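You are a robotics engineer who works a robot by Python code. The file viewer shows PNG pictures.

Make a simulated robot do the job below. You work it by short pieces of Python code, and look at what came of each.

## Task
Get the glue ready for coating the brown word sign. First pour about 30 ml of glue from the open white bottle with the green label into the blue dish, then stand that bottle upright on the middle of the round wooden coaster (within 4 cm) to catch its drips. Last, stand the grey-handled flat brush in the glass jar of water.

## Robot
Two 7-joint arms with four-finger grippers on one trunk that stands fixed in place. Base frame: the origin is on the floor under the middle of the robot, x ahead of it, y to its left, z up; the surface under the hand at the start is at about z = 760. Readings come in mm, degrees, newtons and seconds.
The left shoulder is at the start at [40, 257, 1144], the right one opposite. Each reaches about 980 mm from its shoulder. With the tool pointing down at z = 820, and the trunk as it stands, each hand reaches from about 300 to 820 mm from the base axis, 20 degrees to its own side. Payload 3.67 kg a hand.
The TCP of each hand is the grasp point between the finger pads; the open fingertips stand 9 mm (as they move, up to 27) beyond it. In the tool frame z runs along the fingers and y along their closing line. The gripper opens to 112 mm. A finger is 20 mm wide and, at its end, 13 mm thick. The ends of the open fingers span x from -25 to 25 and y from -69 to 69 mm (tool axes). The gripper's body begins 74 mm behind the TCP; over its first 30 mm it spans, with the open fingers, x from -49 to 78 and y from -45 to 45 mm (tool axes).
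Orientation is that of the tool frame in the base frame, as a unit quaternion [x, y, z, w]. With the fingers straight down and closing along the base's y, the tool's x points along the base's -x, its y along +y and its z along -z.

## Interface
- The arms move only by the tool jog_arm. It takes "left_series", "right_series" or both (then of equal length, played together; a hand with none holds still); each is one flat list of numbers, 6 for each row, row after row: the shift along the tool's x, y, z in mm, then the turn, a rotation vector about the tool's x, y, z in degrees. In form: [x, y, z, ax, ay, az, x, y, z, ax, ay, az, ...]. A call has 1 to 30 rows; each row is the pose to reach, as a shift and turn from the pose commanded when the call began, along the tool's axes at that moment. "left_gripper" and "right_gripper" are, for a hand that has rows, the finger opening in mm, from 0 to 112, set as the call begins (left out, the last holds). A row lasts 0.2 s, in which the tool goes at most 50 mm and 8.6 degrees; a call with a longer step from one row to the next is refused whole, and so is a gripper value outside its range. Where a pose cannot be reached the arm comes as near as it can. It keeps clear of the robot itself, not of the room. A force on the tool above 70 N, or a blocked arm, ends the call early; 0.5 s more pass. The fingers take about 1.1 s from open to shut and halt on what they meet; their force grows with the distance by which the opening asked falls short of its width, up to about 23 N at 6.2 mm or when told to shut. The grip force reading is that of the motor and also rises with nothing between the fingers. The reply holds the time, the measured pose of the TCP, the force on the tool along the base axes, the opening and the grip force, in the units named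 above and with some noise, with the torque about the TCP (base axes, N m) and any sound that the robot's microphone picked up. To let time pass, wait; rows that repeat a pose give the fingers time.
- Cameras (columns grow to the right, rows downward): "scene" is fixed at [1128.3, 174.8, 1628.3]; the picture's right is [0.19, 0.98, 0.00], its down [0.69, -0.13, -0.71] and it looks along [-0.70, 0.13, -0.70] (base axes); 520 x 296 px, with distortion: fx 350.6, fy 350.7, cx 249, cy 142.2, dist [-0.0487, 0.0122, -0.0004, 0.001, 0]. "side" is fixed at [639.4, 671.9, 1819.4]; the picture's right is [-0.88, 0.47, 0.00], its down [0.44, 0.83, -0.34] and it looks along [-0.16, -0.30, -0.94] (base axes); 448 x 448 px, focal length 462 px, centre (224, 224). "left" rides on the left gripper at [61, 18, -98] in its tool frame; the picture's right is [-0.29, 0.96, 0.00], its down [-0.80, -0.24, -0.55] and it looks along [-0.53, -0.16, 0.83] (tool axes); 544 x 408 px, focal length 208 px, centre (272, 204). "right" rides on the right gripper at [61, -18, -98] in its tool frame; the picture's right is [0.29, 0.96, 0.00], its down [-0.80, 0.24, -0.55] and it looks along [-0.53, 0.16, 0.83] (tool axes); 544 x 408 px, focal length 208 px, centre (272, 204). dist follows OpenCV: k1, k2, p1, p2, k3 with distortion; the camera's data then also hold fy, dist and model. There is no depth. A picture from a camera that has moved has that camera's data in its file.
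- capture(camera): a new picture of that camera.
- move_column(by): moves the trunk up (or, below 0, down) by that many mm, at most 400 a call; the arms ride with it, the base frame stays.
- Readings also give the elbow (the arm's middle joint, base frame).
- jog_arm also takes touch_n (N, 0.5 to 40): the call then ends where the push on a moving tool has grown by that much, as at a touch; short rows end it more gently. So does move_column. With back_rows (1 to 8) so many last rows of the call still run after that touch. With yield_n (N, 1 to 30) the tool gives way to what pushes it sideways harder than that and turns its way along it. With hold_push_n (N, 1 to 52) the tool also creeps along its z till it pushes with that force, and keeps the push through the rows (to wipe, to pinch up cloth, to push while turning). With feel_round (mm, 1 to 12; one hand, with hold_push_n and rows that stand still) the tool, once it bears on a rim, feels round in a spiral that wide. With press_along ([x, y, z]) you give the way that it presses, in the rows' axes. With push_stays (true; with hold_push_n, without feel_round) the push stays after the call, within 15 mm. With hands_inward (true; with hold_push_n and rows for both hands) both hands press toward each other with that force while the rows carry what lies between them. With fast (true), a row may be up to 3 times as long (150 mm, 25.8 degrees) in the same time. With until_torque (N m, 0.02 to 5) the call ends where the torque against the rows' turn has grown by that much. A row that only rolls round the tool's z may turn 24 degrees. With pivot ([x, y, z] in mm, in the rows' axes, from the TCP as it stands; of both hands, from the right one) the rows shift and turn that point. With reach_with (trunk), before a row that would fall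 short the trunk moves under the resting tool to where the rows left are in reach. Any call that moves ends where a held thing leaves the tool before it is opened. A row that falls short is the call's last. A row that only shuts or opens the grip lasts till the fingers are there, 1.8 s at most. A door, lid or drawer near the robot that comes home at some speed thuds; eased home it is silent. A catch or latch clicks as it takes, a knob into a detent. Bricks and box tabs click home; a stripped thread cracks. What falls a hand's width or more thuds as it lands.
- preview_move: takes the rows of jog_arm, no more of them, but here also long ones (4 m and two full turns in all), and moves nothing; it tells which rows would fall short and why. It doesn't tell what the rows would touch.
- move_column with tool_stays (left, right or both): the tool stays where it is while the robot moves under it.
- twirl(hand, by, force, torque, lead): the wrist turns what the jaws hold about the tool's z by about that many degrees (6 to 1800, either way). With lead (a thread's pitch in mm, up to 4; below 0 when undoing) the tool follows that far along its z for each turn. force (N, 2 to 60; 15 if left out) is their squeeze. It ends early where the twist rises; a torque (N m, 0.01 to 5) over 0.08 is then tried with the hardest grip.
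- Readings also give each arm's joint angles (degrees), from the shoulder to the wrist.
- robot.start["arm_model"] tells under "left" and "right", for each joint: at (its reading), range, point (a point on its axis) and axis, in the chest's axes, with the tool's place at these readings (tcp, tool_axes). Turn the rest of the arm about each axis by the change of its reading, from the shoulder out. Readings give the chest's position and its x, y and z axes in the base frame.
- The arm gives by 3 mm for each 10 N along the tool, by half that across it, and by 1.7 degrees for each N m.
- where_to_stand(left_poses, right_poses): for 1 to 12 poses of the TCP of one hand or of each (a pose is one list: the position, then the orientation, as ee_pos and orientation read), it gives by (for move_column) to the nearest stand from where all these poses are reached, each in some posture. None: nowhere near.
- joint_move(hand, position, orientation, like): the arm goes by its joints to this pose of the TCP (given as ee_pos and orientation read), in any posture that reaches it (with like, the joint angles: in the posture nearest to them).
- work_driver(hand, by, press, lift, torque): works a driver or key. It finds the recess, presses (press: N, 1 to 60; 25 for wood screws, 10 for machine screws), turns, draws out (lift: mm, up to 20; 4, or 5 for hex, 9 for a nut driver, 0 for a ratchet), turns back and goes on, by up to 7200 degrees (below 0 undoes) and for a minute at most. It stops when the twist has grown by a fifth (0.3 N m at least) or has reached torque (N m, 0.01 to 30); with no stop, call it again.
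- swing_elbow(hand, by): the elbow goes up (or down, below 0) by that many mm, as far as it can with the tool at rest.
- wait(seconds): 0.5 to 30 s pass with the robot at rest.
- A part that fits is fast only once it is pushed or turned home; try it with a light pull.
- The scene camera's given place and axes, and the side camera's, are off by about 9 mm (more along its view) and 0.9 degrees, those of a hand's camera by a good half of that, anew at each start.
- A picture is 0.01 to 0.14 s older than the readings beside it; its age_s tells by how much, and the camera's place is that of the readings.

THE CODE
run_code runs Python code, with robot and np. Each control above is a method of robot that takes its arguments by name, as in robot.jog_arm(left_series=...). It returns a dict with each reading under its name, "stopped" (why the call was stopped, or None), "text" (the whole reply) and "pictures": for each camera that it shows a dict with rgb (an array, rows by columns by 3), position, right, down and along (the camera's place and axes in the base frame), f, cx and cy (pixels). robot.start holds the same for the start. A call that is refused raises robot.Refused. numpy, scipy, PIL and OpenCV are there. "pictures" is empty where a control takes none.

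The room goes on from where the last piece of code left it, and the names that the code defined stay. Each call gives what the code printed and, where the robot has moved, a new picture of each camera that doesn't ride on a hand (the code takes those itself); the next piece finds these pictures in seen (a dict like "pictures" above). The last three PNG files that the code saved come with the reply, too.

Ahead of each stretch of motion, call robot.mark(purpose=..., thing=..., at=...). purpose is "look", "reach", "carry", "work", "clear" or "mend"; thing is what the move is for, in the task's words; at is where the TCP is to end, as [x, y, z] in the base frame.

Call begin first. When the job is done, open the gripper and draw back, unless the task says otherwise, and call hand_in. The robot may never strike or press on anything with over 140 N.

Request:
begin()

```text
The code runs in /workdir/runs/start0.
t: 0.0
left_ee_pos: [392.2, 478.6, 1173.7]
left_orientation: [0.0, 1.0, 0.001, -0.001]
left_force: [0.0, -0.7, 0.0]
left_ft_torque: [0.01, 0.0, 0.01]
left_gripper_width: 112.0
left_grip_force: 0.1
left_joint angles: [21.5, 108.2, 4.9, 110.3, 116.5, -108.1, 21.9]
left_elbow: [27.0, 589.5, 1259.0]
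right_ee_pos: [507.1, 17.0, 1067.4]
right_orientation: [0.0, 1.0, -0.001, -0.001]
right_force: [0.2, -0.2, 0.6]
right_ft_torque: [-0.01, -0.01, 0.0]
right_gripper_width: 111.6
right_grip_force: 0.1
right_joint angles: [90.7, 19.1, -70.8, 94.9, -87.8, 109.2, -103.8]
right_elbow: [380.2, -341.6, 1159.1]
trunk travel left (down, up): [-264.0, 250.0]
chest position: [5.3, 2.8, 1142.2]
chest axes: [[1.0, 0.0004, -0.0039], [-0.0004, 1.0, -0.0019], [0.0038, 0.0019, 1.0]]
at 0 s; pictures: scene, side
```

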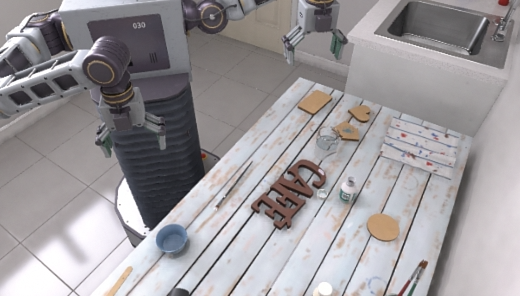

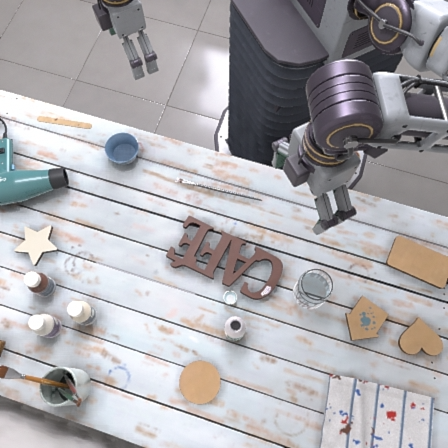

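```python
from PIL import Image
import cv2
print(robot.start.keys())
P=robot.start['pictures']
for k,v in P.items(): print(k,{a:b for a,b in v.items() if a!='rgb'})
print(robot.start['arm_model'])
def sv(p,name,s=3,box=None):
    im=Image.fromarray(np.array(p['rgb'],dtype=np.uint8))
    if box: im=im.crop(box)
    im.resize((int(im.width*s),int(im.height*s)),Image.BICUBIC).save(name)
sv(P['scene'],'a.png',3)
sv(P['side'],'b.png',3)
L0=robot.capture(camera='left')['pictures']['left']
R0=robot.capture(camera='right')['pictures']['right']
Image.fromarray(np.vstack([L0['rgb'],R0['rgb']])).resize((1088,1632),Image.BICUBIC).save('c.png')
for v in (L0,R0):print({a:b for a,b in v.items() if a!='rgb'})
```

```text
dict_keys(['stopped', 'text', 't', 'left_ee_pos', 'left_orientation', 'left_force', 'left_ft_torque', 'left_gripper_width', 'left_grip_force', 'left_joint angles', 'left_elbow', 'right_ee_pos', 'right_orientation', 'right_force', 'right_ft_torque', 'right_gripper_width', 'right_grip_force', 'right_joint angles', 'right_elbow', 'trunk travel left (down, up)', 'chest position', 'chest axes', 'pictures', 'arm_model'])
scene {'position': array([1128.3,  174.8, 1628.3]), 'right': array([0.1873, 0.9823, 0.    ]), 'down': array([ 0.6905, -0.1317, -0.7112]), 'along': array([-0.6986,  0.1332, -0.703 ]), 'f': 350.6, 'cx': 249.0, 'cy': 142.2, 'fy': 350.7, 'dist': array([-0.0487,  0.0122, -0.0004,  0.001 ,  0.    ]), 'model': 'radial', 'age_s': 0.063}
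right {'position': array([ 446. ,    0. , 1164.6]), 'right': array([-0.2881,  0.9576,  0.0014]), 'down': array([0.798 , 0.2393, 0.5531]), 'along': array([ 0.5294,  0.1605, -0.8331]), 'f': 208.4, 'cx': 272.0, 'cy': 204.0, 'age_s': 0.023}
left {'position': array([ 331.8,  496.7, 1273.2]), 'right': array([2.881e-01, 9.576e-01, 3.000e-04]), 'down': array([ 0.7976, -0.2401,  0.5533]), 'along': array([ 0.5299, -0.1591, -0.833 ]), 'f': 208.4, 'cx': 272.0, 'cy': 204.0, 'age_s': 0.046}
side {'position': array([ 639.4,  671.9, 1819.4]), 'right': array([-0.8847,  0.4662,  0.    ]), 'down': array([ 0.439 ,  0.833 , -0.3367]), 'along': array([-0.157 , -0.2979, -0.9416]), 'f': 462.2, 'cx': 224.0, 'cy': 224.0, 'age_s': 0.04}
{'left': {'at': [21.52, 108.24, 4.88, 110.33, 116.5, -108.06, 21.88], 'range': [[-66.0, 170.0], [-23.0, 147.0], [-147.0, 147.0], [2.0, 144.0], [-164.0, 164.0], [-115.0, 115.0], [-172.0, 172.0]], 'point': [[35.6, 178.9, 1.4], [35.6, 254.3, 1.6], [23.4, 354.4, 32.4], [23.8, 587.0, 118.8], [142.9, 570.0, 172.9], [382.0, 473.4, 258.4], [382.3, 473.6, 203.4]], 'axis': [[0.0, -1.0, -0.0019], [0.9289, -0.0007, 0.3704], [0.116, -0.9492, -0.2926], [0.4295, 0.3136, -0.8469], [-0.8801, 0.3556, -0.3147], [-0.3728, -0.9279, -0.0057], [-0.0067, -0.0035, 1.0]], 'slides': [False, False, False, False, False, False, False], 'tcp': [383.5, 474.2, 36.9], 'tool_axes': [[-1.0, 0.0003, -0.0067], [0.0003, 1.0, 0.0035], [0.0067, 0.0035, -1.0]]}, 'right': {'at': [90.66, 19.14, -70.76, 94.9, -87.76, 109.25, -103.79], 'range': [[-66.0, 170.0], [-23.0, 147.0], [-147.0, 147.0], [2.0, 144.0], [-164.0, 164.0], [-115.0, 115.0], [-172.0, 172.0]], 'point': [[35.6, -183.3, 0.7], [35.6, -258.8, 0.6], [135.2, -293.3, 2.0], [377.5, -345.2, 16.3], [437.2, -236.2, 60.3], [497.7, 12.7, 151.0], [498.0, 12.9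, 96.0]], 'axis': [[0.0, -1.0, -0.0019], [0.0154, 0.0019, -0.9999], [0.9446, -0.3279, 0.0139], [-0.1226, -0.3131, 0.9418], [0.2226, 0.9161, 0.3336], [-0.9712, 0.238, -0.0057], [0.0065, 0.0027, -1.0]], 'slides': [False, False, False, False, False, False, False], 'tcp': [499.1, 13.3, -70.5], 'tool_axes': [[-1.0, -0.0003, -0.0065], [-0.0003, 1.0, 0.0027], [0.0065, 0.0027, -1.0]]}}
{'position': array([ 331.8,  496.7, 1273.2]), 'right': array([2.881e-01, 9.576e-01, 3.000e-04]), 'down': array([ 0.7976, -0.2401,  0.5533]), 'along': array([ 0.5299, -0.1591, -0.833 ]), 'f': 208.4, 'cx': 272.0, 'cy': 204.0, 'age_s': 0.046}
{'position': array([ 446. ,    0. , 1164.6]), 'right': array([-0.2881,  0.9576,  0.0014]), 'down': array([0.798 , 0.2393, 0.5531]), 'along': array([ 0.5294,  0.1605, -0.8331]), 'f': 208.4, 'cx': 272.0, 'cy': 204.0, 'age_s': 0.023}
at 0 s; pictures: a.png, b.png, c.png
```

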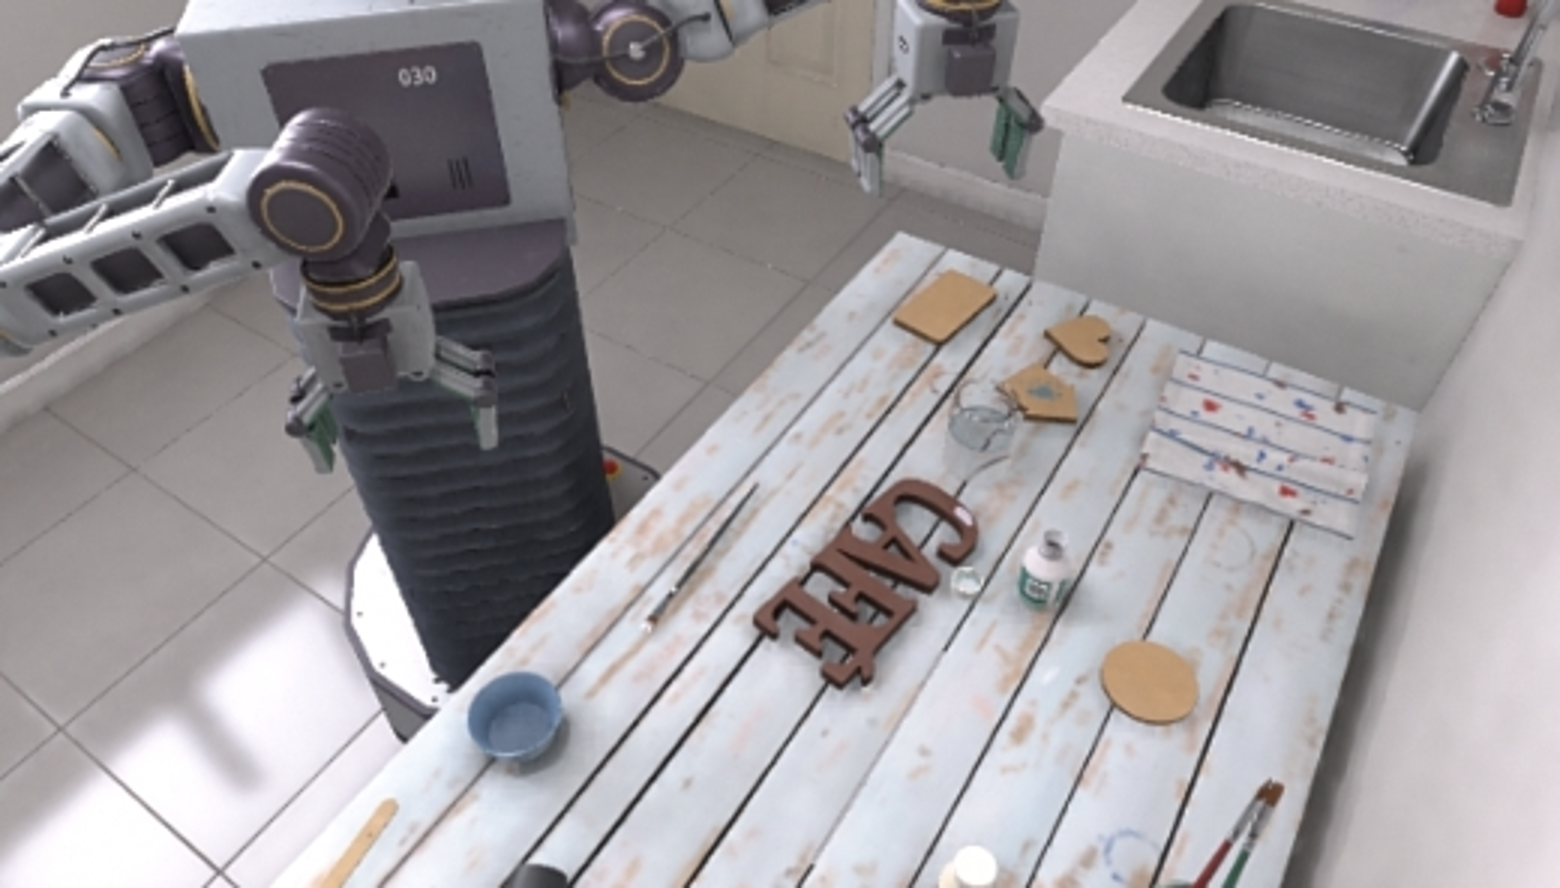

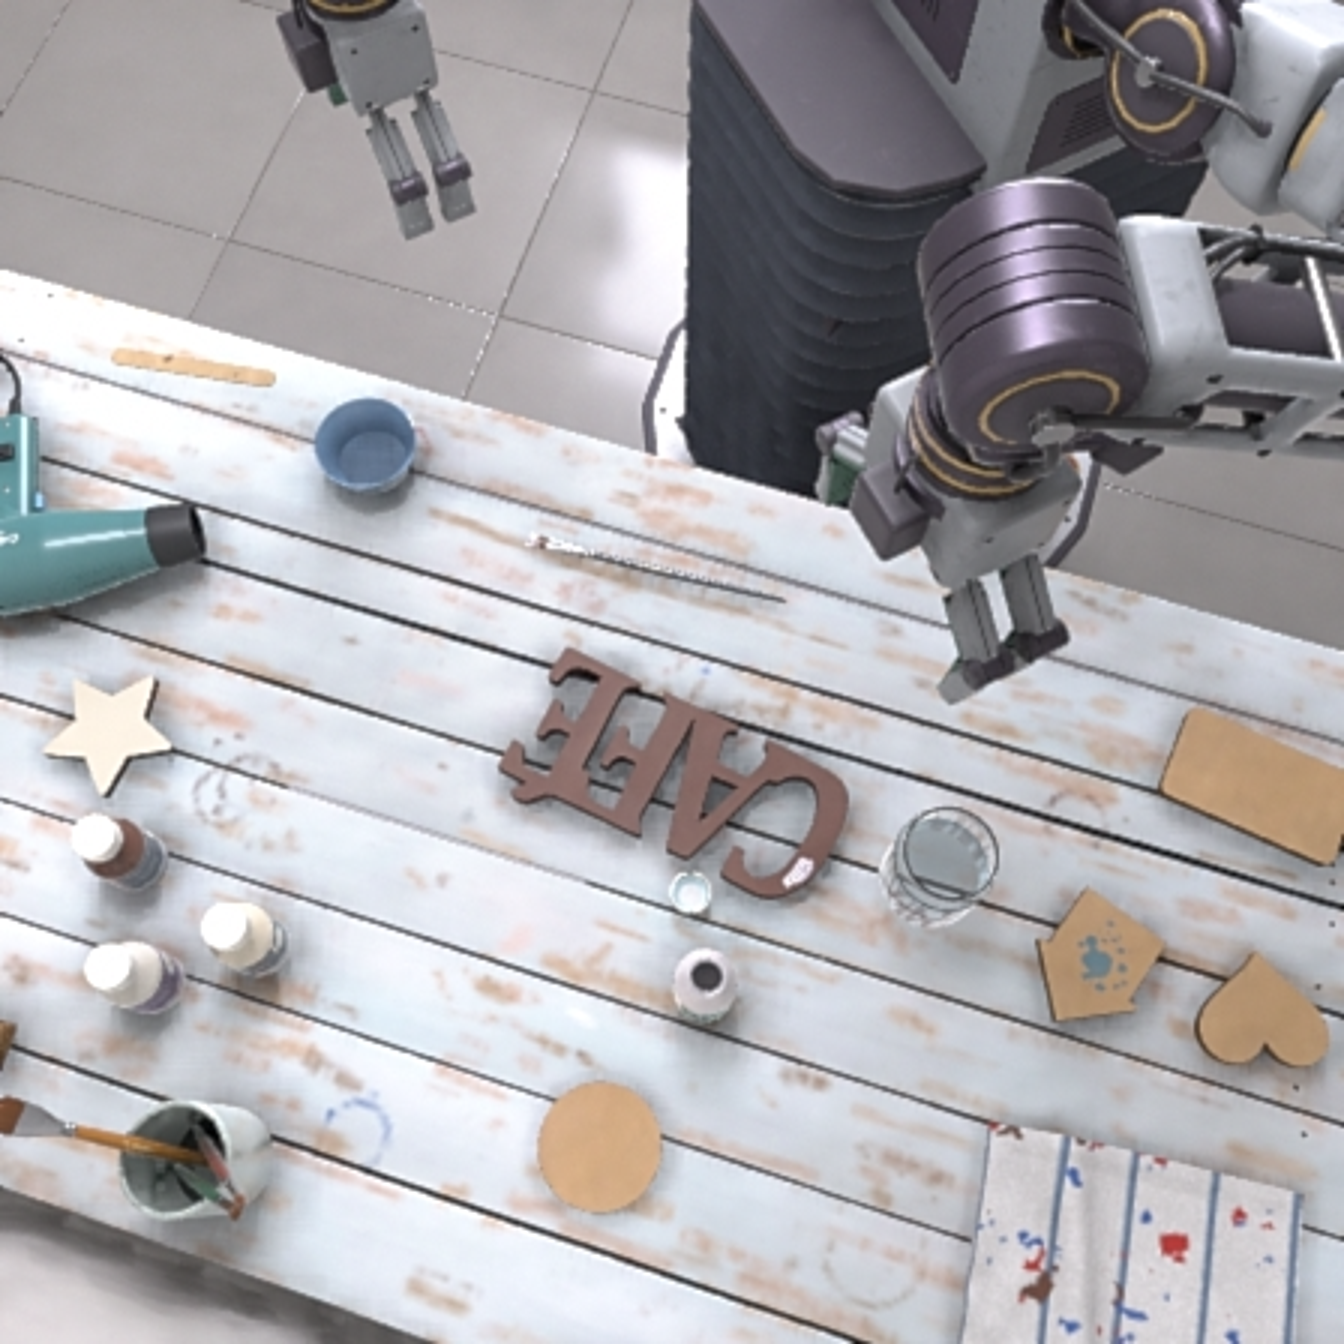

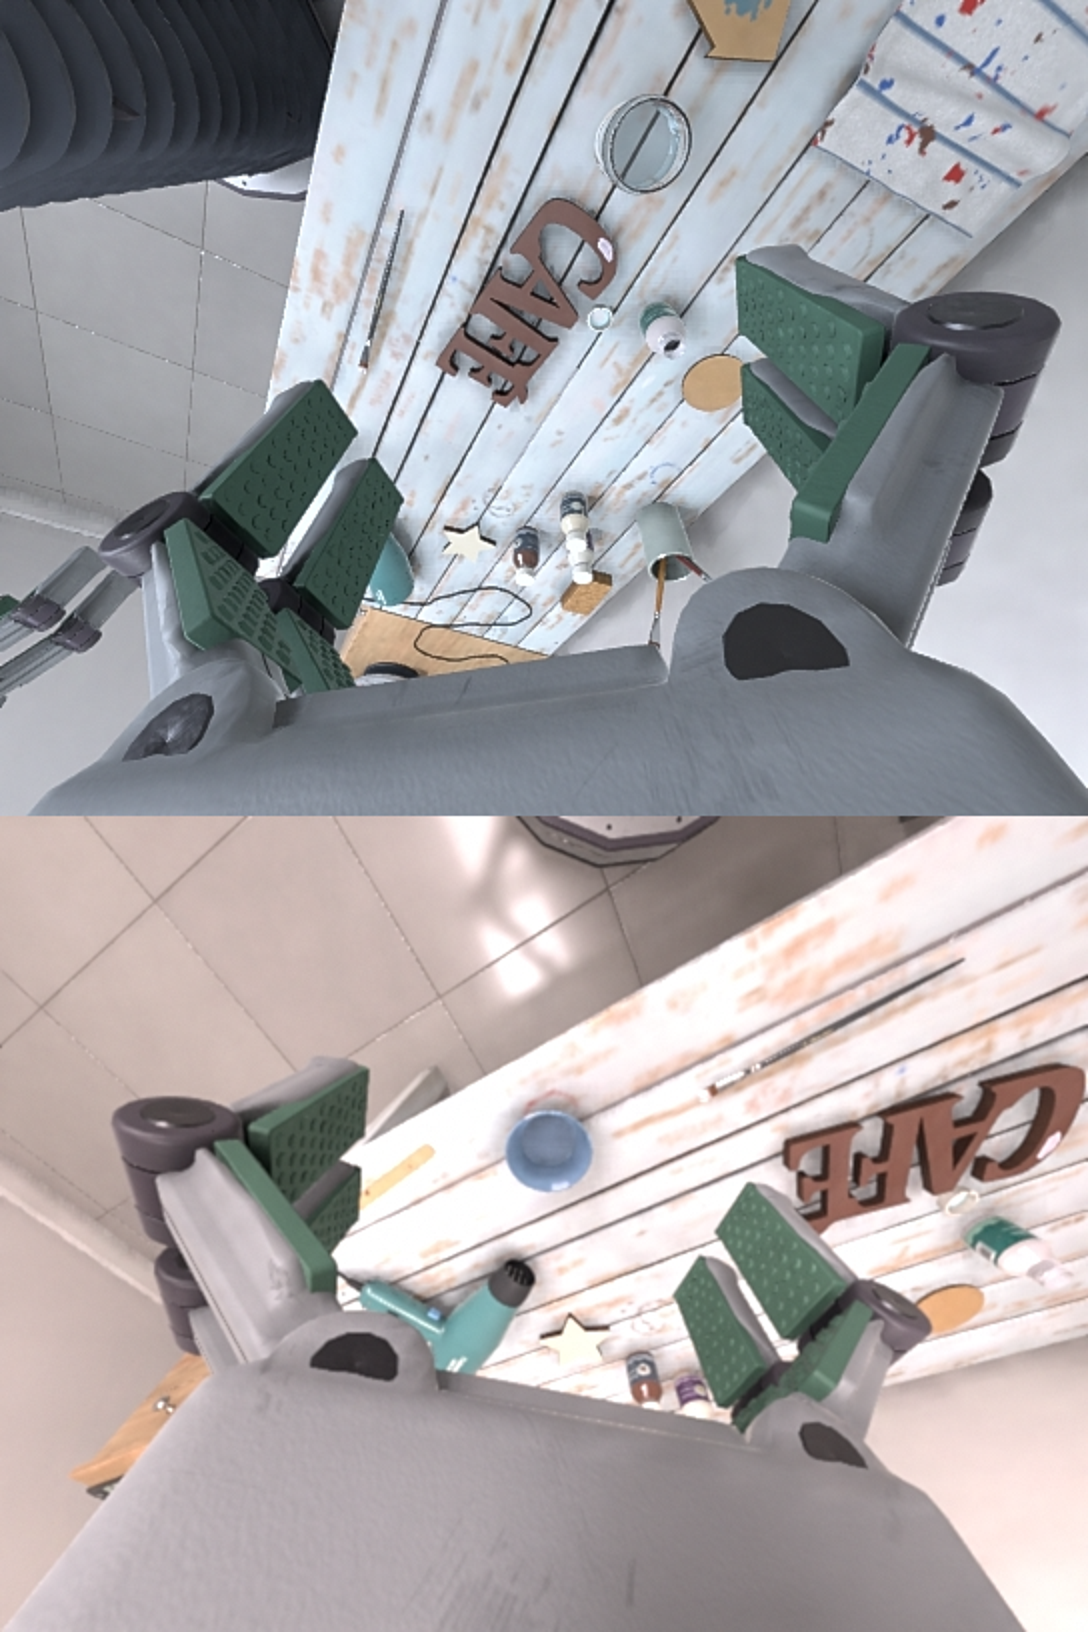

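```python
from PIL import ImageDraw
def cap(c,n=1):
    ps=[robot.capture(camera=c)['pictures'][c] for i in range(n)]
    p=dict(ps[-1]); p['rgb']=np.mean([np.array(q['rgb'],float) for q in ps],0).round().astype(np.uint8)
    for k in ('position','right','down','along'): p[k]=np.mean([q[k] for q in ps],0)
    return p
C0={c:cap(c,6) for c in ('scene','side','left','right')}
def crop(p,box,s,step=10):
    im=Image.fromarray(np.array(p['rgb'],dtype=np.uint8)).crop(box)
    im=im.resize((int(im.width*s),int(im.height*s)),Image.BICUBIC)
    d=ImageDraw.Draw(im)
    for u in range((box[0]//step+1)*step,box[2],step):
        x=(u-box[0])*s; d.line([(x,0),(x,6)],fill='red'); d.text((x+2,6),str(u),fill='red')
    for v in range((box[1]//step+1)*step,box[3],step):
        y=(v-box[1])*s; d.line([(0,y),(6,y)],fill='red'); d.text((8,y-4),str(v),fill='red')
    return im
def sheet(ims,name,cols=2):
    w=max(i.width for i in ims);h=max(i.height for i in ims)
    rows=(len(ims)+cols-1)//cols
    o=Image.new('RGB',(w*cols,h*rows))
    for k,i in enumerate(ims): o.paste(i,((k%cols)*w,(k//cols)*h))
    o.save(name)
def cc(p,u,v,r,size=600): return crop(p,(u-r,v-r,u+r,v+r),size/(2*r))
sheet([cc(C0['scene'],340,190,30),cc(C0['side'],230,320,30),cc(C0['left'],320,165,30),cc(C0['right'],505,215,30)],'a.png')
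sheet([cc(C0['scene'],170,240,30),cc(C0['side'],120,150,30),cc(C0['right'],275,165,30),cc(C0['scene'],380,228,30)],'b.png')
sheet([cc(C0['scene'],330,140,30),cc(C0['side'],315,290,30),cc(C0['left'],320,70,30),cc(C0['side'],200,380,30)],'c.png')
```

```text
at 0 s; pictures: a.png, b.png, c.png
```

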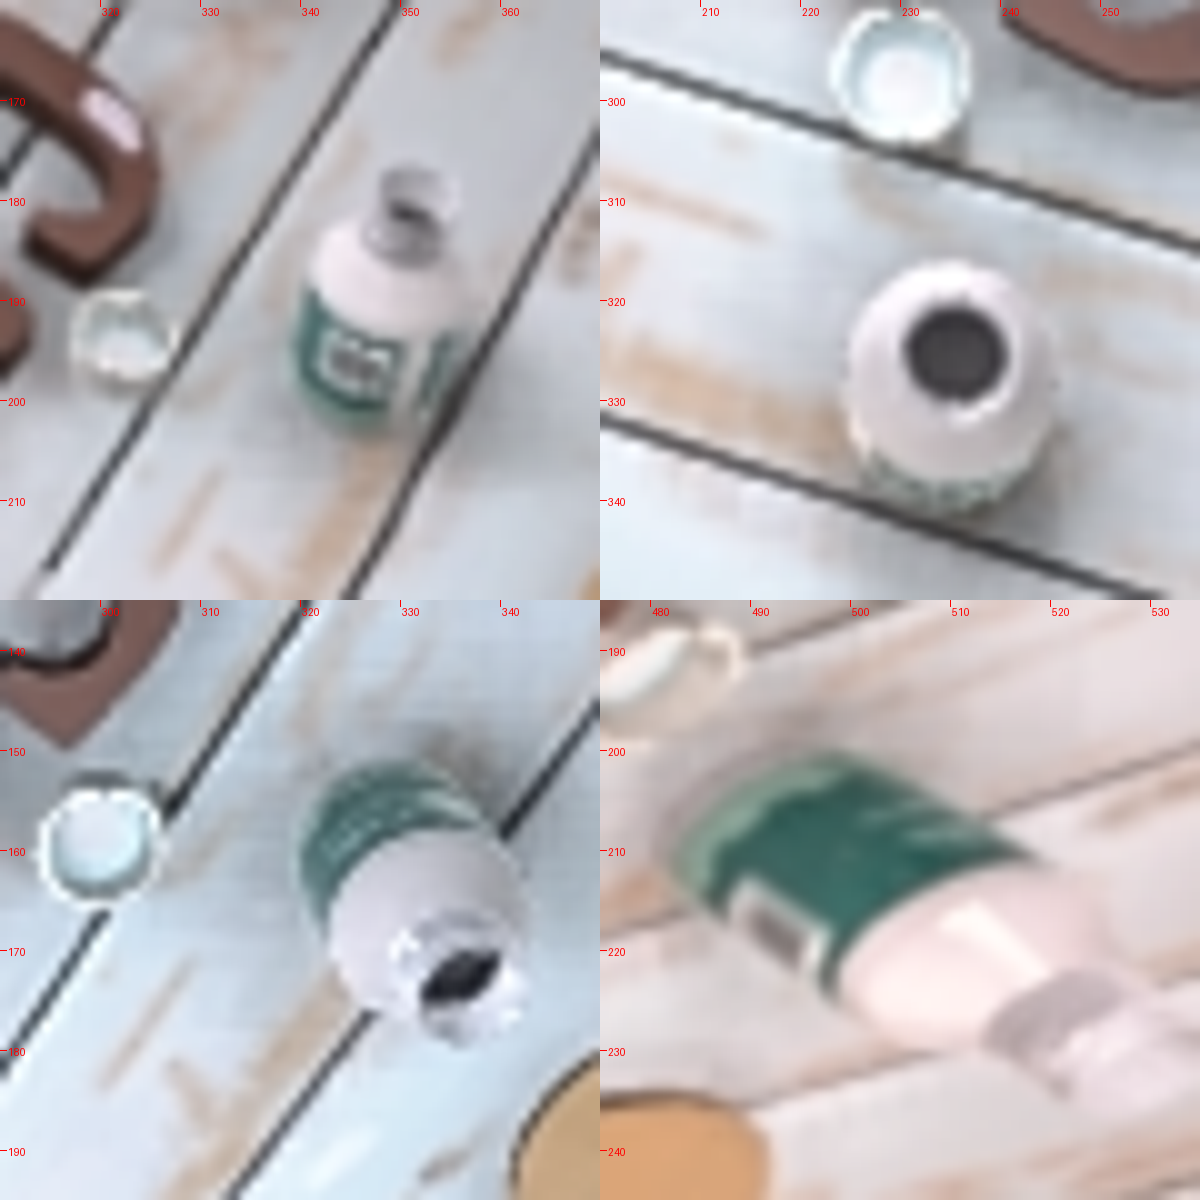

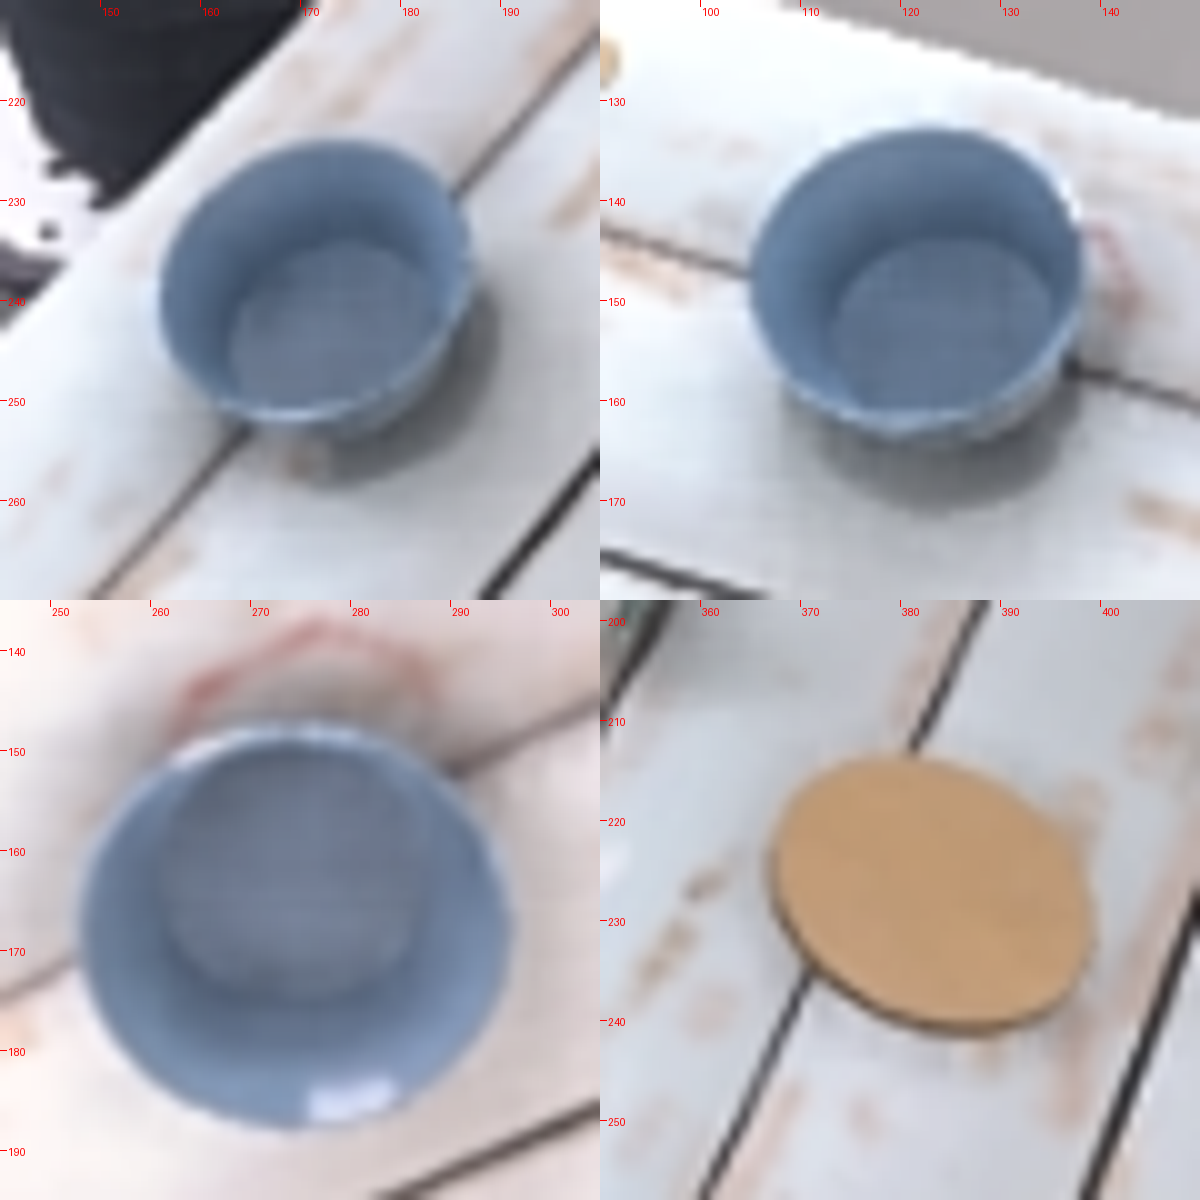

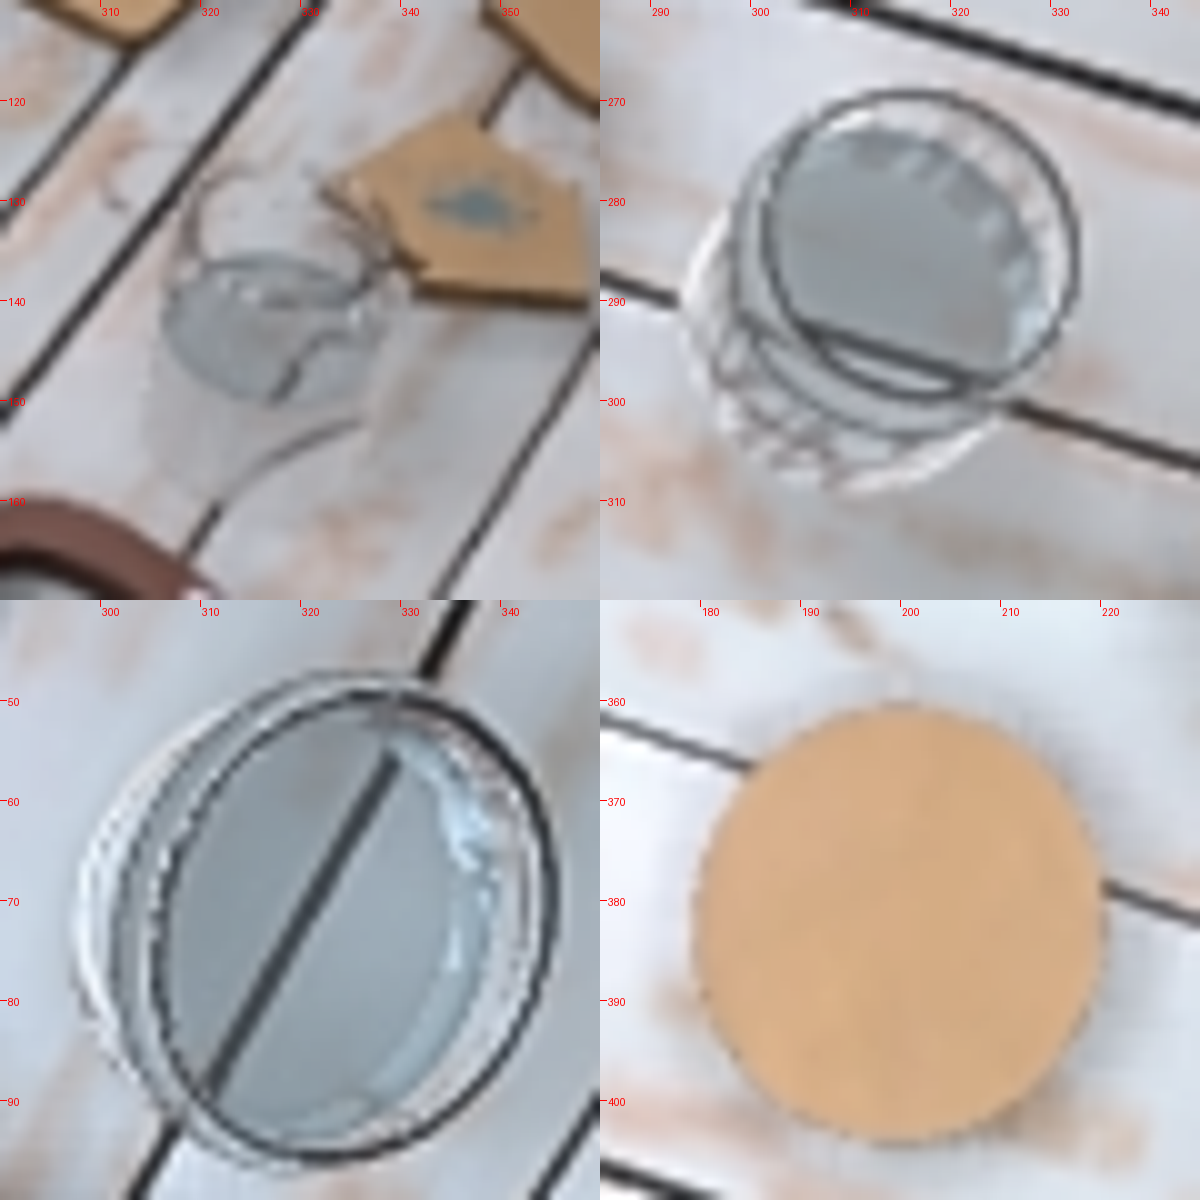

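```python
sheet([cc(C0['scene'],235,186,32),cc(C0['side'],218,190,50),cc(C0['left'],190,146,50),cc(C0['right'],415,105,75)],'a.png')
sheet([cc(C0['scene'],290,195,45),cc(C0['side'],225,258,65),cc(C0['left'],262,150,60),cc(C0['right'],465,165,79)],'b.png')
from scipy.spatial.transform import Rotation as Rot
def proj(p,X):
    X=np.atleast_2d(X)-p['position']
    x=X@p['right'];y=X@p['down'];z=X@p['along']
    x=x/z;y=y/z
    if 'dist' in p:
        k1,k2,p1,p2,k3=p['dist'];r2=x*x+y*y;g=1+k1*r2+k2*r2**2+k3*r2**3
        x,y=x*g+2*p1*x*y+p2*(r2+2*x*x),y*g+p1*(r2+2*y*y)+2*p2*x*y
    return np.stack([p['cx']+p['f']*x,p['cy']+p.get('fy',p['f'])*y],-1)
def ray(p,u,v):
    x=(u-p['cx'])/p['f'];y=(v-p['cy'])/p.get('fy',p['f'])
    if 'dist' in p:
        x,y=cv2.undistortPoints(np.array([[[x,y]]],float),np.eye(3),np.array(p['dist']))[0,0]
    d=p['along']+x*p['right']+y*p['down'];return d/np.linalg.norm(d)
def onz(p,u,v,z):
    d=ray(p,u,v);return p['position']+d*(z-p['position'][2])/d[2]
def tri(obs):
    A=np.zeros((3,3));b=np.zeros(3)
    for p,u,v in obs:
        d=ray(p,u,v);M=np.eye(3)-np.outer(d,d);A+=M;b+=M@p['position']
    X=np.linalg.solve(A,b);return X,[np.round(proj(p,X)[0]-[u,v],1) for p,u,v in obs]
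def ortho(p,z,x0,x1,y0,y1,s=1):
    xs=np.arange(x0,x1,1/s);ys=np.arange(y0,y1,1/s)
    Y,X=np.meshgrid(ys,xs)
    uv=proj(p,np.stack([X.ravel(),Y.ravel(),np.full(X.size,z)],1)).reshape(X.shape+(2,)).astype(np.float32)-0.5
    return cv2.remap(np.array(p['rgb'],np.uint8),uv[...,0],uv[...,1],cv2.INTER_CUBIC)
sheet([Image.fromarray(ortho(C0[c],760,150,850,-150,750,0.8)) for c in C0],'c.png')
```

```text
at 0 s; pictures: a.png, b.png, c.png
```

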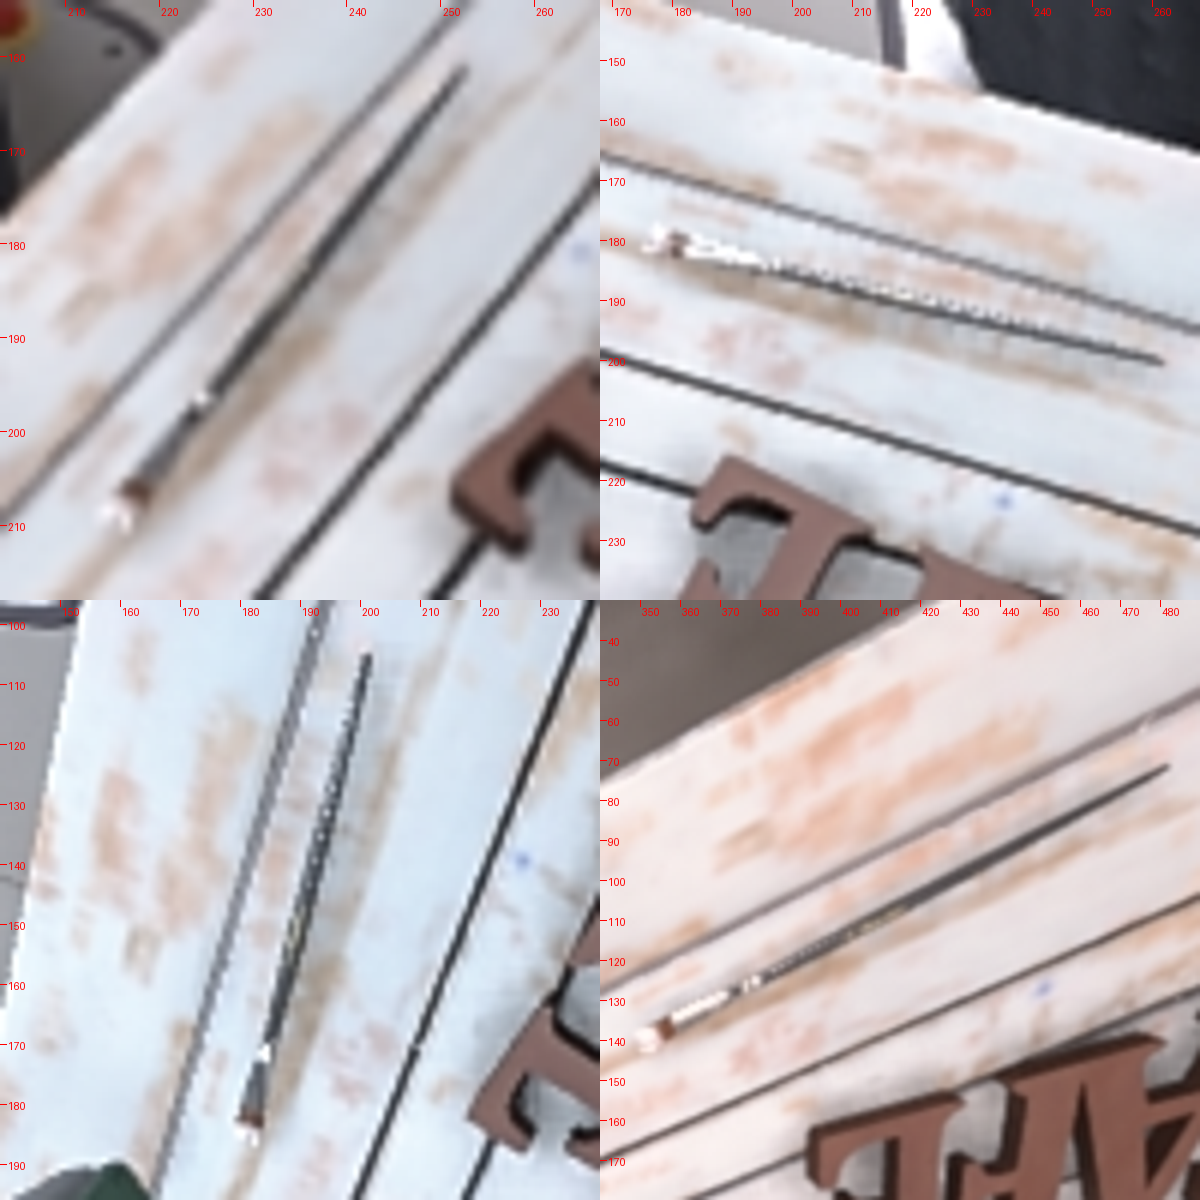

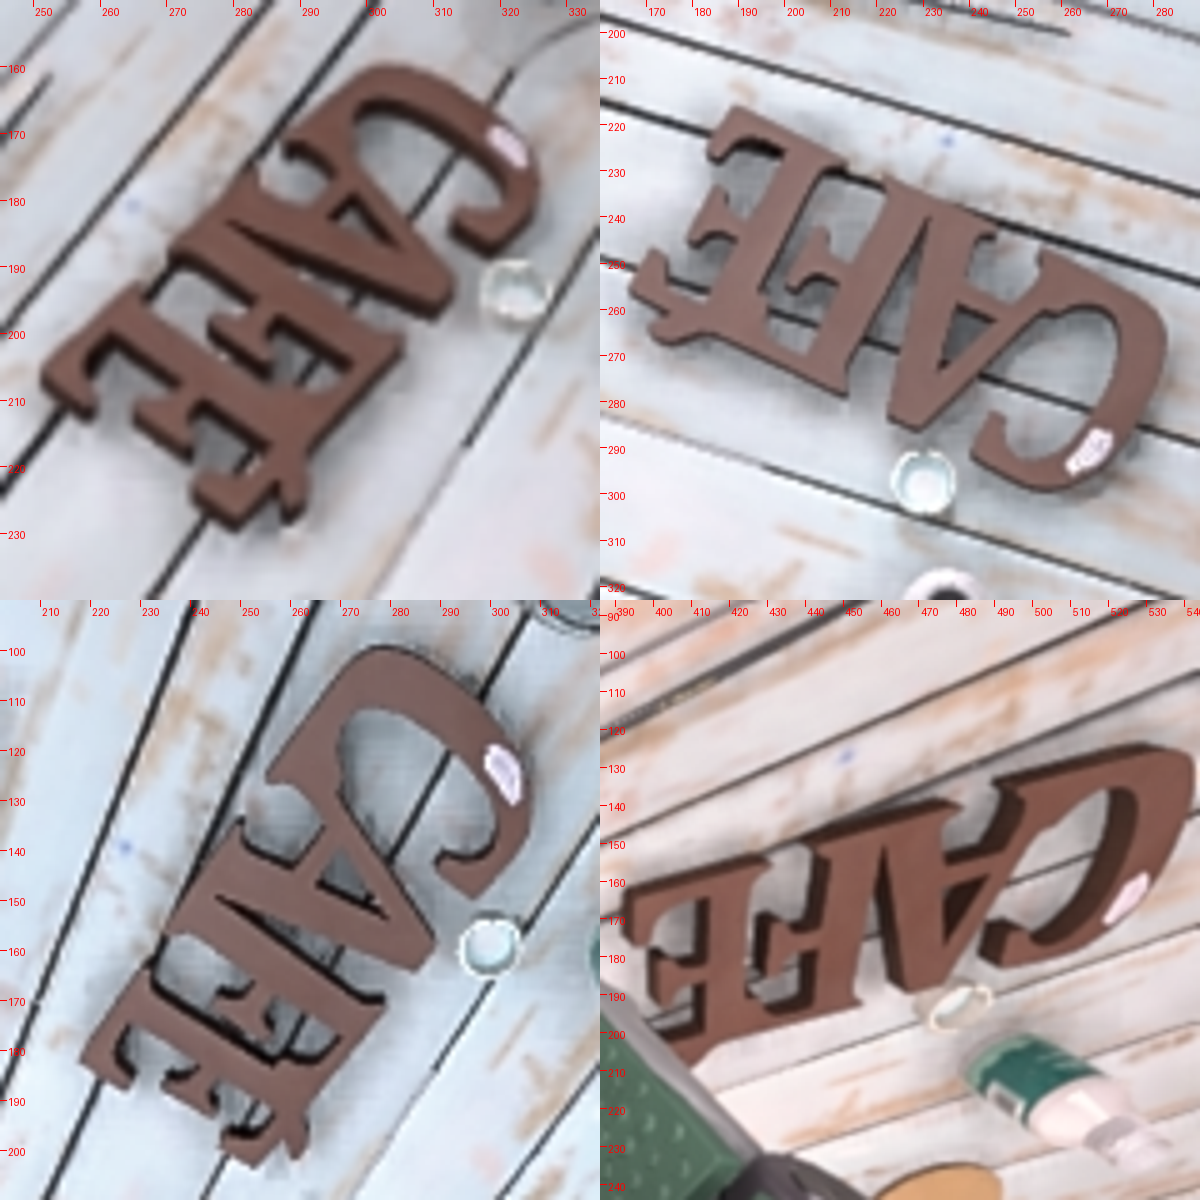

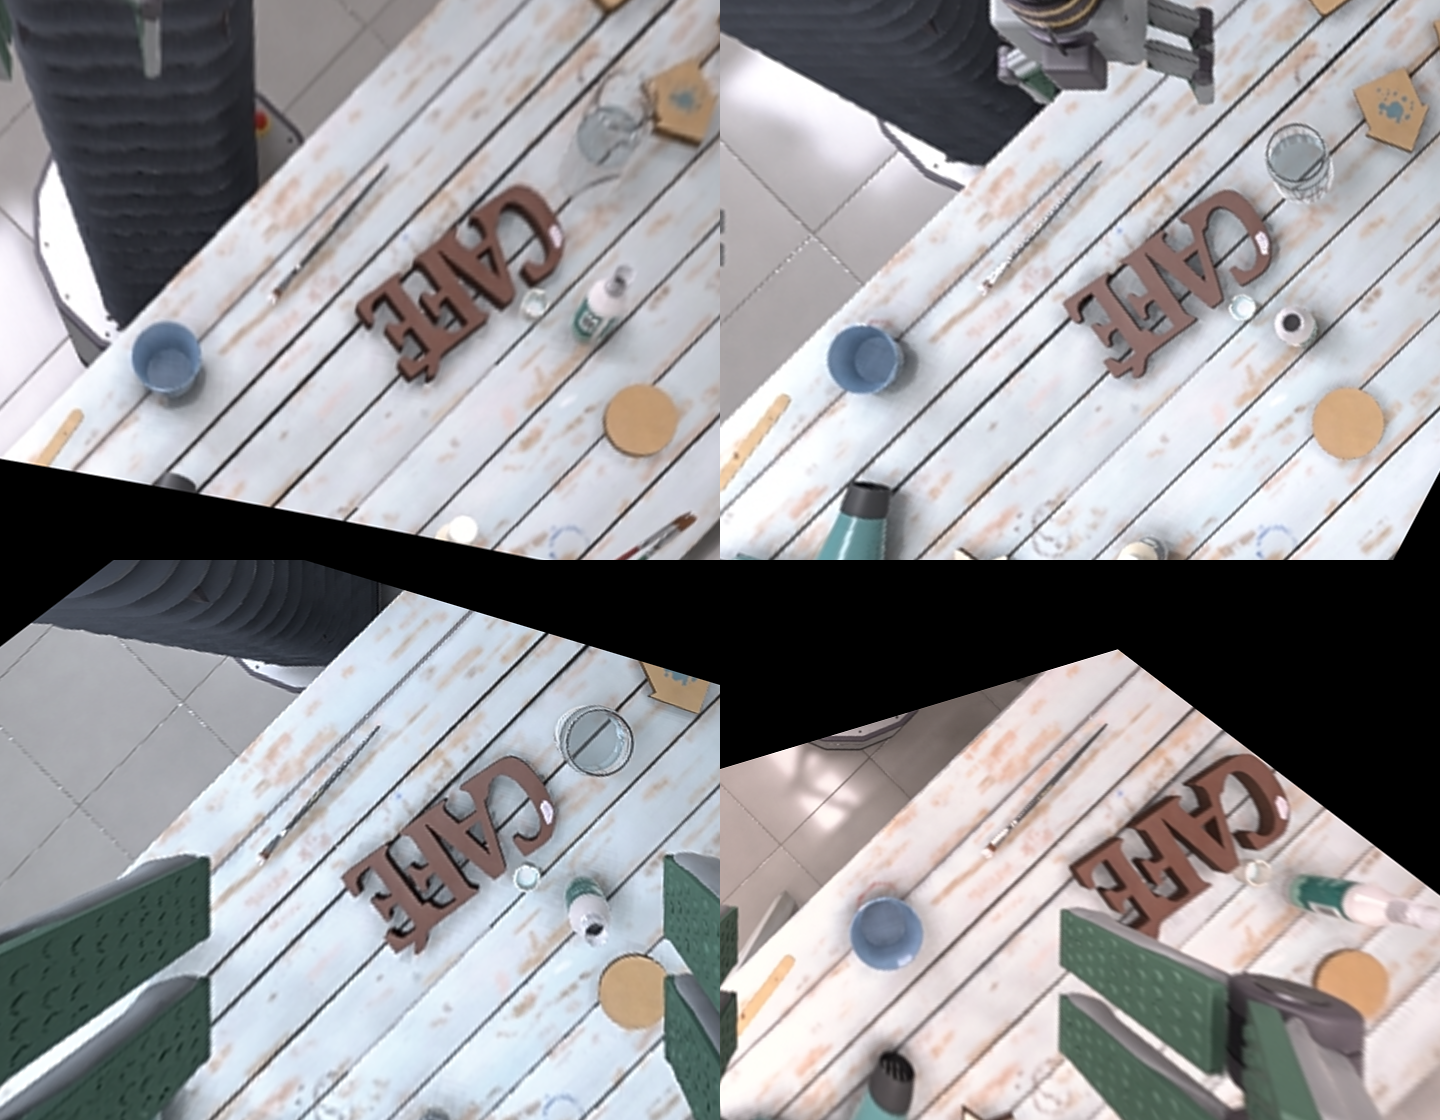

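```python
from scipy.optimize import least_squares
def feat(img):
    lab=cv2.cvtColor(img,cv2.COLOR_RGB2LAB).astype(np.float32)
    f=cv2.GaussianBlur(lab,(0,0),2.0)-cv2.GaussianBlur(lab,(0,0),12)
    f[...,0]=np.clip(f[...,0],-12,12)*0.35
    return f
X0,X1,Y0,Y1=100,950,-250,850
def matches(pa,pb,z=760,h=32,sr=20,step=40,thr=0.72,ex=()):
    fa=feat(ortho(pa,z,X0,X1,Y0,Y1));fb=feat(ortho(pb,z,X0,X1,Y0,Y1));out={}
    for i in range(h+sr,fa.shape[0]-h-sr,step):
        for j in range(h+sr,fa.shape[1]-h-sr,step):
            x,y=X0+i,Y0+j
            if x+y*1.0<620 or x+y>1430: continue
            if any(np.hypot(x-a,y-b)<r+h for a,b,r in ex): continue
            t=fa[i-h:i+h,j-h:j+h];s=fb[i-h-sr:i+h+sr,j-h-sr:j+h+sr]
            if t.std()<0.3 or s.std()<0.3: continue
            m=cv2.matchTemplate(s,t,cv2.TM_CCOEFF_NORMED)
            a,b=np.unravel_index(m.argmax(),m.shape)
            if m[a,b]<thr or min(a,b)<1 or max(a,b)>2*sr-1: continue
            H=np.array([[m[a+1,b]+m[a-1,b]-2*m[a,b],(m[a+1,b+1]+m[a-1,b-1]-m[a+1,b-1]-m[a-1,b+1])/4],[0,m[a,b+1]+m[a,b-1]-2*m[a,b]]]);H[1,0]=H[0,1]
            g=np.array([m[a+1,b]-m[a-1,b],m[a,b+1]-m[a,b-1]])/2
            d=-np.linalg.solve(H,g)
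            if np.abs(d).max()>1.5: continue
            out[(x,y)]=(proj(pa,[x,y,z])[0],proj(pb,[x+a-sr+d[0],y+b-sr+d[1],z])[0])
    return out
EX=[(600,55,60),(560,350,70),(510,420,70),(450,490,70),(360,590,80),(560,580,50),(530,510,25),(280,700,50),(800,40,80),(880,380,90),(880,620,90)]
MM={c:matches(C0['side'],C0[c],ex=EX) for c in ('scene','left','right')}
print({c:len(m) for c,m in MM.items()})
man={
 'btail':dict(scene=(252.5,161.2),side=(262,200.3),left=(201.2,105),right=(482,71.3)),
 'bbrown':dict(scene=(217.3,206.5),side=(180.7,180.5),left=(181.7,182.5),right=(356,137.2)),
 'sticker':dict(scene=(321.1,171.9),side=(266,290.8),left=(302.7,124.6),right=(525.2,164.8)),
 'mouth':dict(scene=(351.6,179.8),side=(235.7,325),left=(336.7,174.6),right=(528.2,233.6)),
 'dishrim':dict(scene=(171.5,238),side=(121.7,147.7),right=(274.5,166.8)),
 'dishbot':dict(scene=(173.5,243.8),side=(124.2,153.9),right=(274.4,161.5)),
 'coaster':dict(scene=(383.2,226.7),side=(200,382)),
 'jar':dict(scene=(328.8,132.7),side=(317.1,284.5),left=(325.3,72.7)),
}
def adj(p,d):
    q=dict(p);R=Rot.from_rotvec(np.radians(d[3:6])).as_matrix()
    B=np.stack([p['right'],p['down'],p['along']],1)
    q['position']=p['position']+B@d[:3];B2=B@R
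    q['right'],q['down'],q['along']=B2.T
    return q
cams=['scene','side','left','right']
def rays(p,uv):
    uv=np.array(uv,float);xy=np.stack([(uv[:,0]-p['cx'])/p['f'],(uv[:,1]-p['cy'])/p.get('fy',p['f'])],1)
    if 'dist' in p: xy=cv2.undistortPoints(xy[:,None],np.eye(3),np.array(p['dist']))[:,0]
    return p['along']+xy[:,:1]*p['right']+xy[:,1:]*p['down']
def onzs(p,uv,z):
    d=rays(p,uv);return p['position']+d*((z-p['position'][2])/d[:,2])[:,None]
def res(x):
    C={c:adj(C0[c],x[6*i:6*i+6]) for i,c in enumerate(cams)};z=x[24];r=[]
    for i,c in enumerate(cams):
        s=1 if i<2 else .55
        r+=list(x[6*i:6*i+6]/(s*np.array([5,5,8,.52,.52,.52])))
    r.append((z-760)/6)
    for c,m in MM.items():
        a=np.array([v[0] for v in m.values()]);b=np.array([v[1] for v in m.values()])
        e=(onzs(C['side'],a,z)-onzs(C[c],b,z))[:,:2].ravel()/1.0
        r+=list(np.sign(e)*np.sqrt(2*np.log1p(e*e/2)))
    for k,o in man.items():
        ob=[(C[c],*uv) for c,uv in o.items()]
        X,_=tri(ob)
        for p,u,v in ob: r+=list((proj(p,X)[0]-[u,v])/0.6)
    return np.array(r)
x0=np.zeros(25);x0[24]=760
so=least_squares(res,x0,x_scale=np.r_[np.tile([5,5,5,.5,.5,.5],4),5],diff_step=None)
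print(so.x[:24].reshape(4,6).round(2),so.x[24],np.sqrt(np.mean(so.fun**2)))
print(np.sqrt(np.diag(np.linalg.inv(so.jac.T@so.jac))).round(2))
D={c:so.x[6*i:6*i+6] for i,c in enumerate(cams)};ZT=so.x[24]
C={c:adj(C0[c],D[c]) for c in cams}
for k,o in man.items(): print(k,tri([(C[c],*uv) for c,uv in o.items()]))
```

```text
{'scene': 128, 'left': 100, 'right': 58}
[[-1.36 -8.52  1.1  -0.26 -0.2   1.22]
 [-2.99 -1.01  3.8  -0.14 -0.06 -0.5 ]
 [ 0.46 -2.96  9.5   0.1  -0.32  0.14]
 [-0.18  2.91 -3.69 -0.4  -0.07 -0.52]] 762.3546590560305 0.7400776583833686
[2.6  2.49 4.3  0.05 0.12 0.11 2.55 2.66 4.29 0.11 0.1  0.15 2.05 1.96
 2.53 0.08 0.11 0.14 2.19 2.01 2.38 0.09 0.1  0.13 2.92]
btail (array([356.78012831, 326.75024754, 766.81902994]), [array([-0., -0.]), array([ 0.2, -0. ]), array([0. , 0.1]), array([-0.2,  0.1])])
bbrown (array([511.54103955, 186.93336972, 766.49250946]), [array([-0.1,  0.2]), array([0., 0.]), array([-0.2, -0.2]), array([0.3, 0.2])])
sticker (array([458.61688896, 528.54245459, 778.7679211 ]), [array([ 0.2, -0.1]), array([ 0.3, -0.2]), array([0.1, 0.2]), array([-0.7,  0. ])])
mouth (array([563.24490151, 571.74373294, 853.38769528]), [array([ 0.1, -0. ]), array([-0.6,  0. ]), array([0.2, 0.6]), array([ 0.7, -1. ])])
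dishrim (array([605.61021055,  51.65693987, 793.49024404]), [array([-0.1,  0.1]), array([0.6, 0. ]), array([-0.3,  0.5])])
dishbot (array([606.4241571 ,  52.18375616, 763.45356601]), [array([0. , 0.1]), array([ 0.3, -0.1]), array([-0.1,  0.3])])
coaster (array([679.39630651, 635.04419948, 766.94481236]), [array([-0.,  0.]), array([ 0., -0.])])
jar (array([369.34440585, 576.46082739, 856.18571827]), [array([0.2, 0.2]), array([ 0.5, -0.4]), array([-0.1,  0.5])])
at 0 s; pictures: none, as the robot has not moved
```

```python
def circ(c,r,R=np.eye(3),n=60):
    t=np.linspace(0,2*np.pi,n);return np.array(c)+r*(np.outer(np.cos(t),R[:,0])+np.outer(np.sin(t),R[:,1]))
def ov(p,ctr,r,curves,size=600):
    u,v=proj(p,ctr)[0].round().astype(int);im=cc(p,u,v,r,size);d=ImageDraw.Draw(im);s=size/(2*r)
    for k,c in enumerate(curves):
        q=(proj(p,c)-[u-r,v-r])*s
        for a in q: d.ellipse([a[0]-1,a[1]-1,a[0]+1,a[1]+1],fill=['red','yellow','blue','magenta','lime'][k%5])
    return im
bx,by=563,571
cv=[circ([bx,by,762.5],22.5),circ([bx,by,806],22.5),circ([bx,by,820],22.5),circ([bx,by,838],12),circ([bx,by,854],12)]
sheet([ov(C[c],[bx,by,810],28,cv) for c in cams],'a.png')
cv=[circ([606,52,793.5],41.5),circ([606,52,765],29)]
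sheet([ov(C[c],[606,52,780],28,cv) for c in ('scene','side','right')]+[ov(C['side'],[679.4,635,767],28,[circ([679.4,635,767],45)])],'b.png')
cv=[circ([369.3,576.5,856],34),circ([369.3,576.5,762.5],38),circ([369.3,576.5,815],36)]
sheet([ov(C[c],[369.3,576.5,820],30,cv) for c in ('scene','side','left')],'c.png')
```

```text
at 0 s; pictures: a.png, b.png, c.png
```

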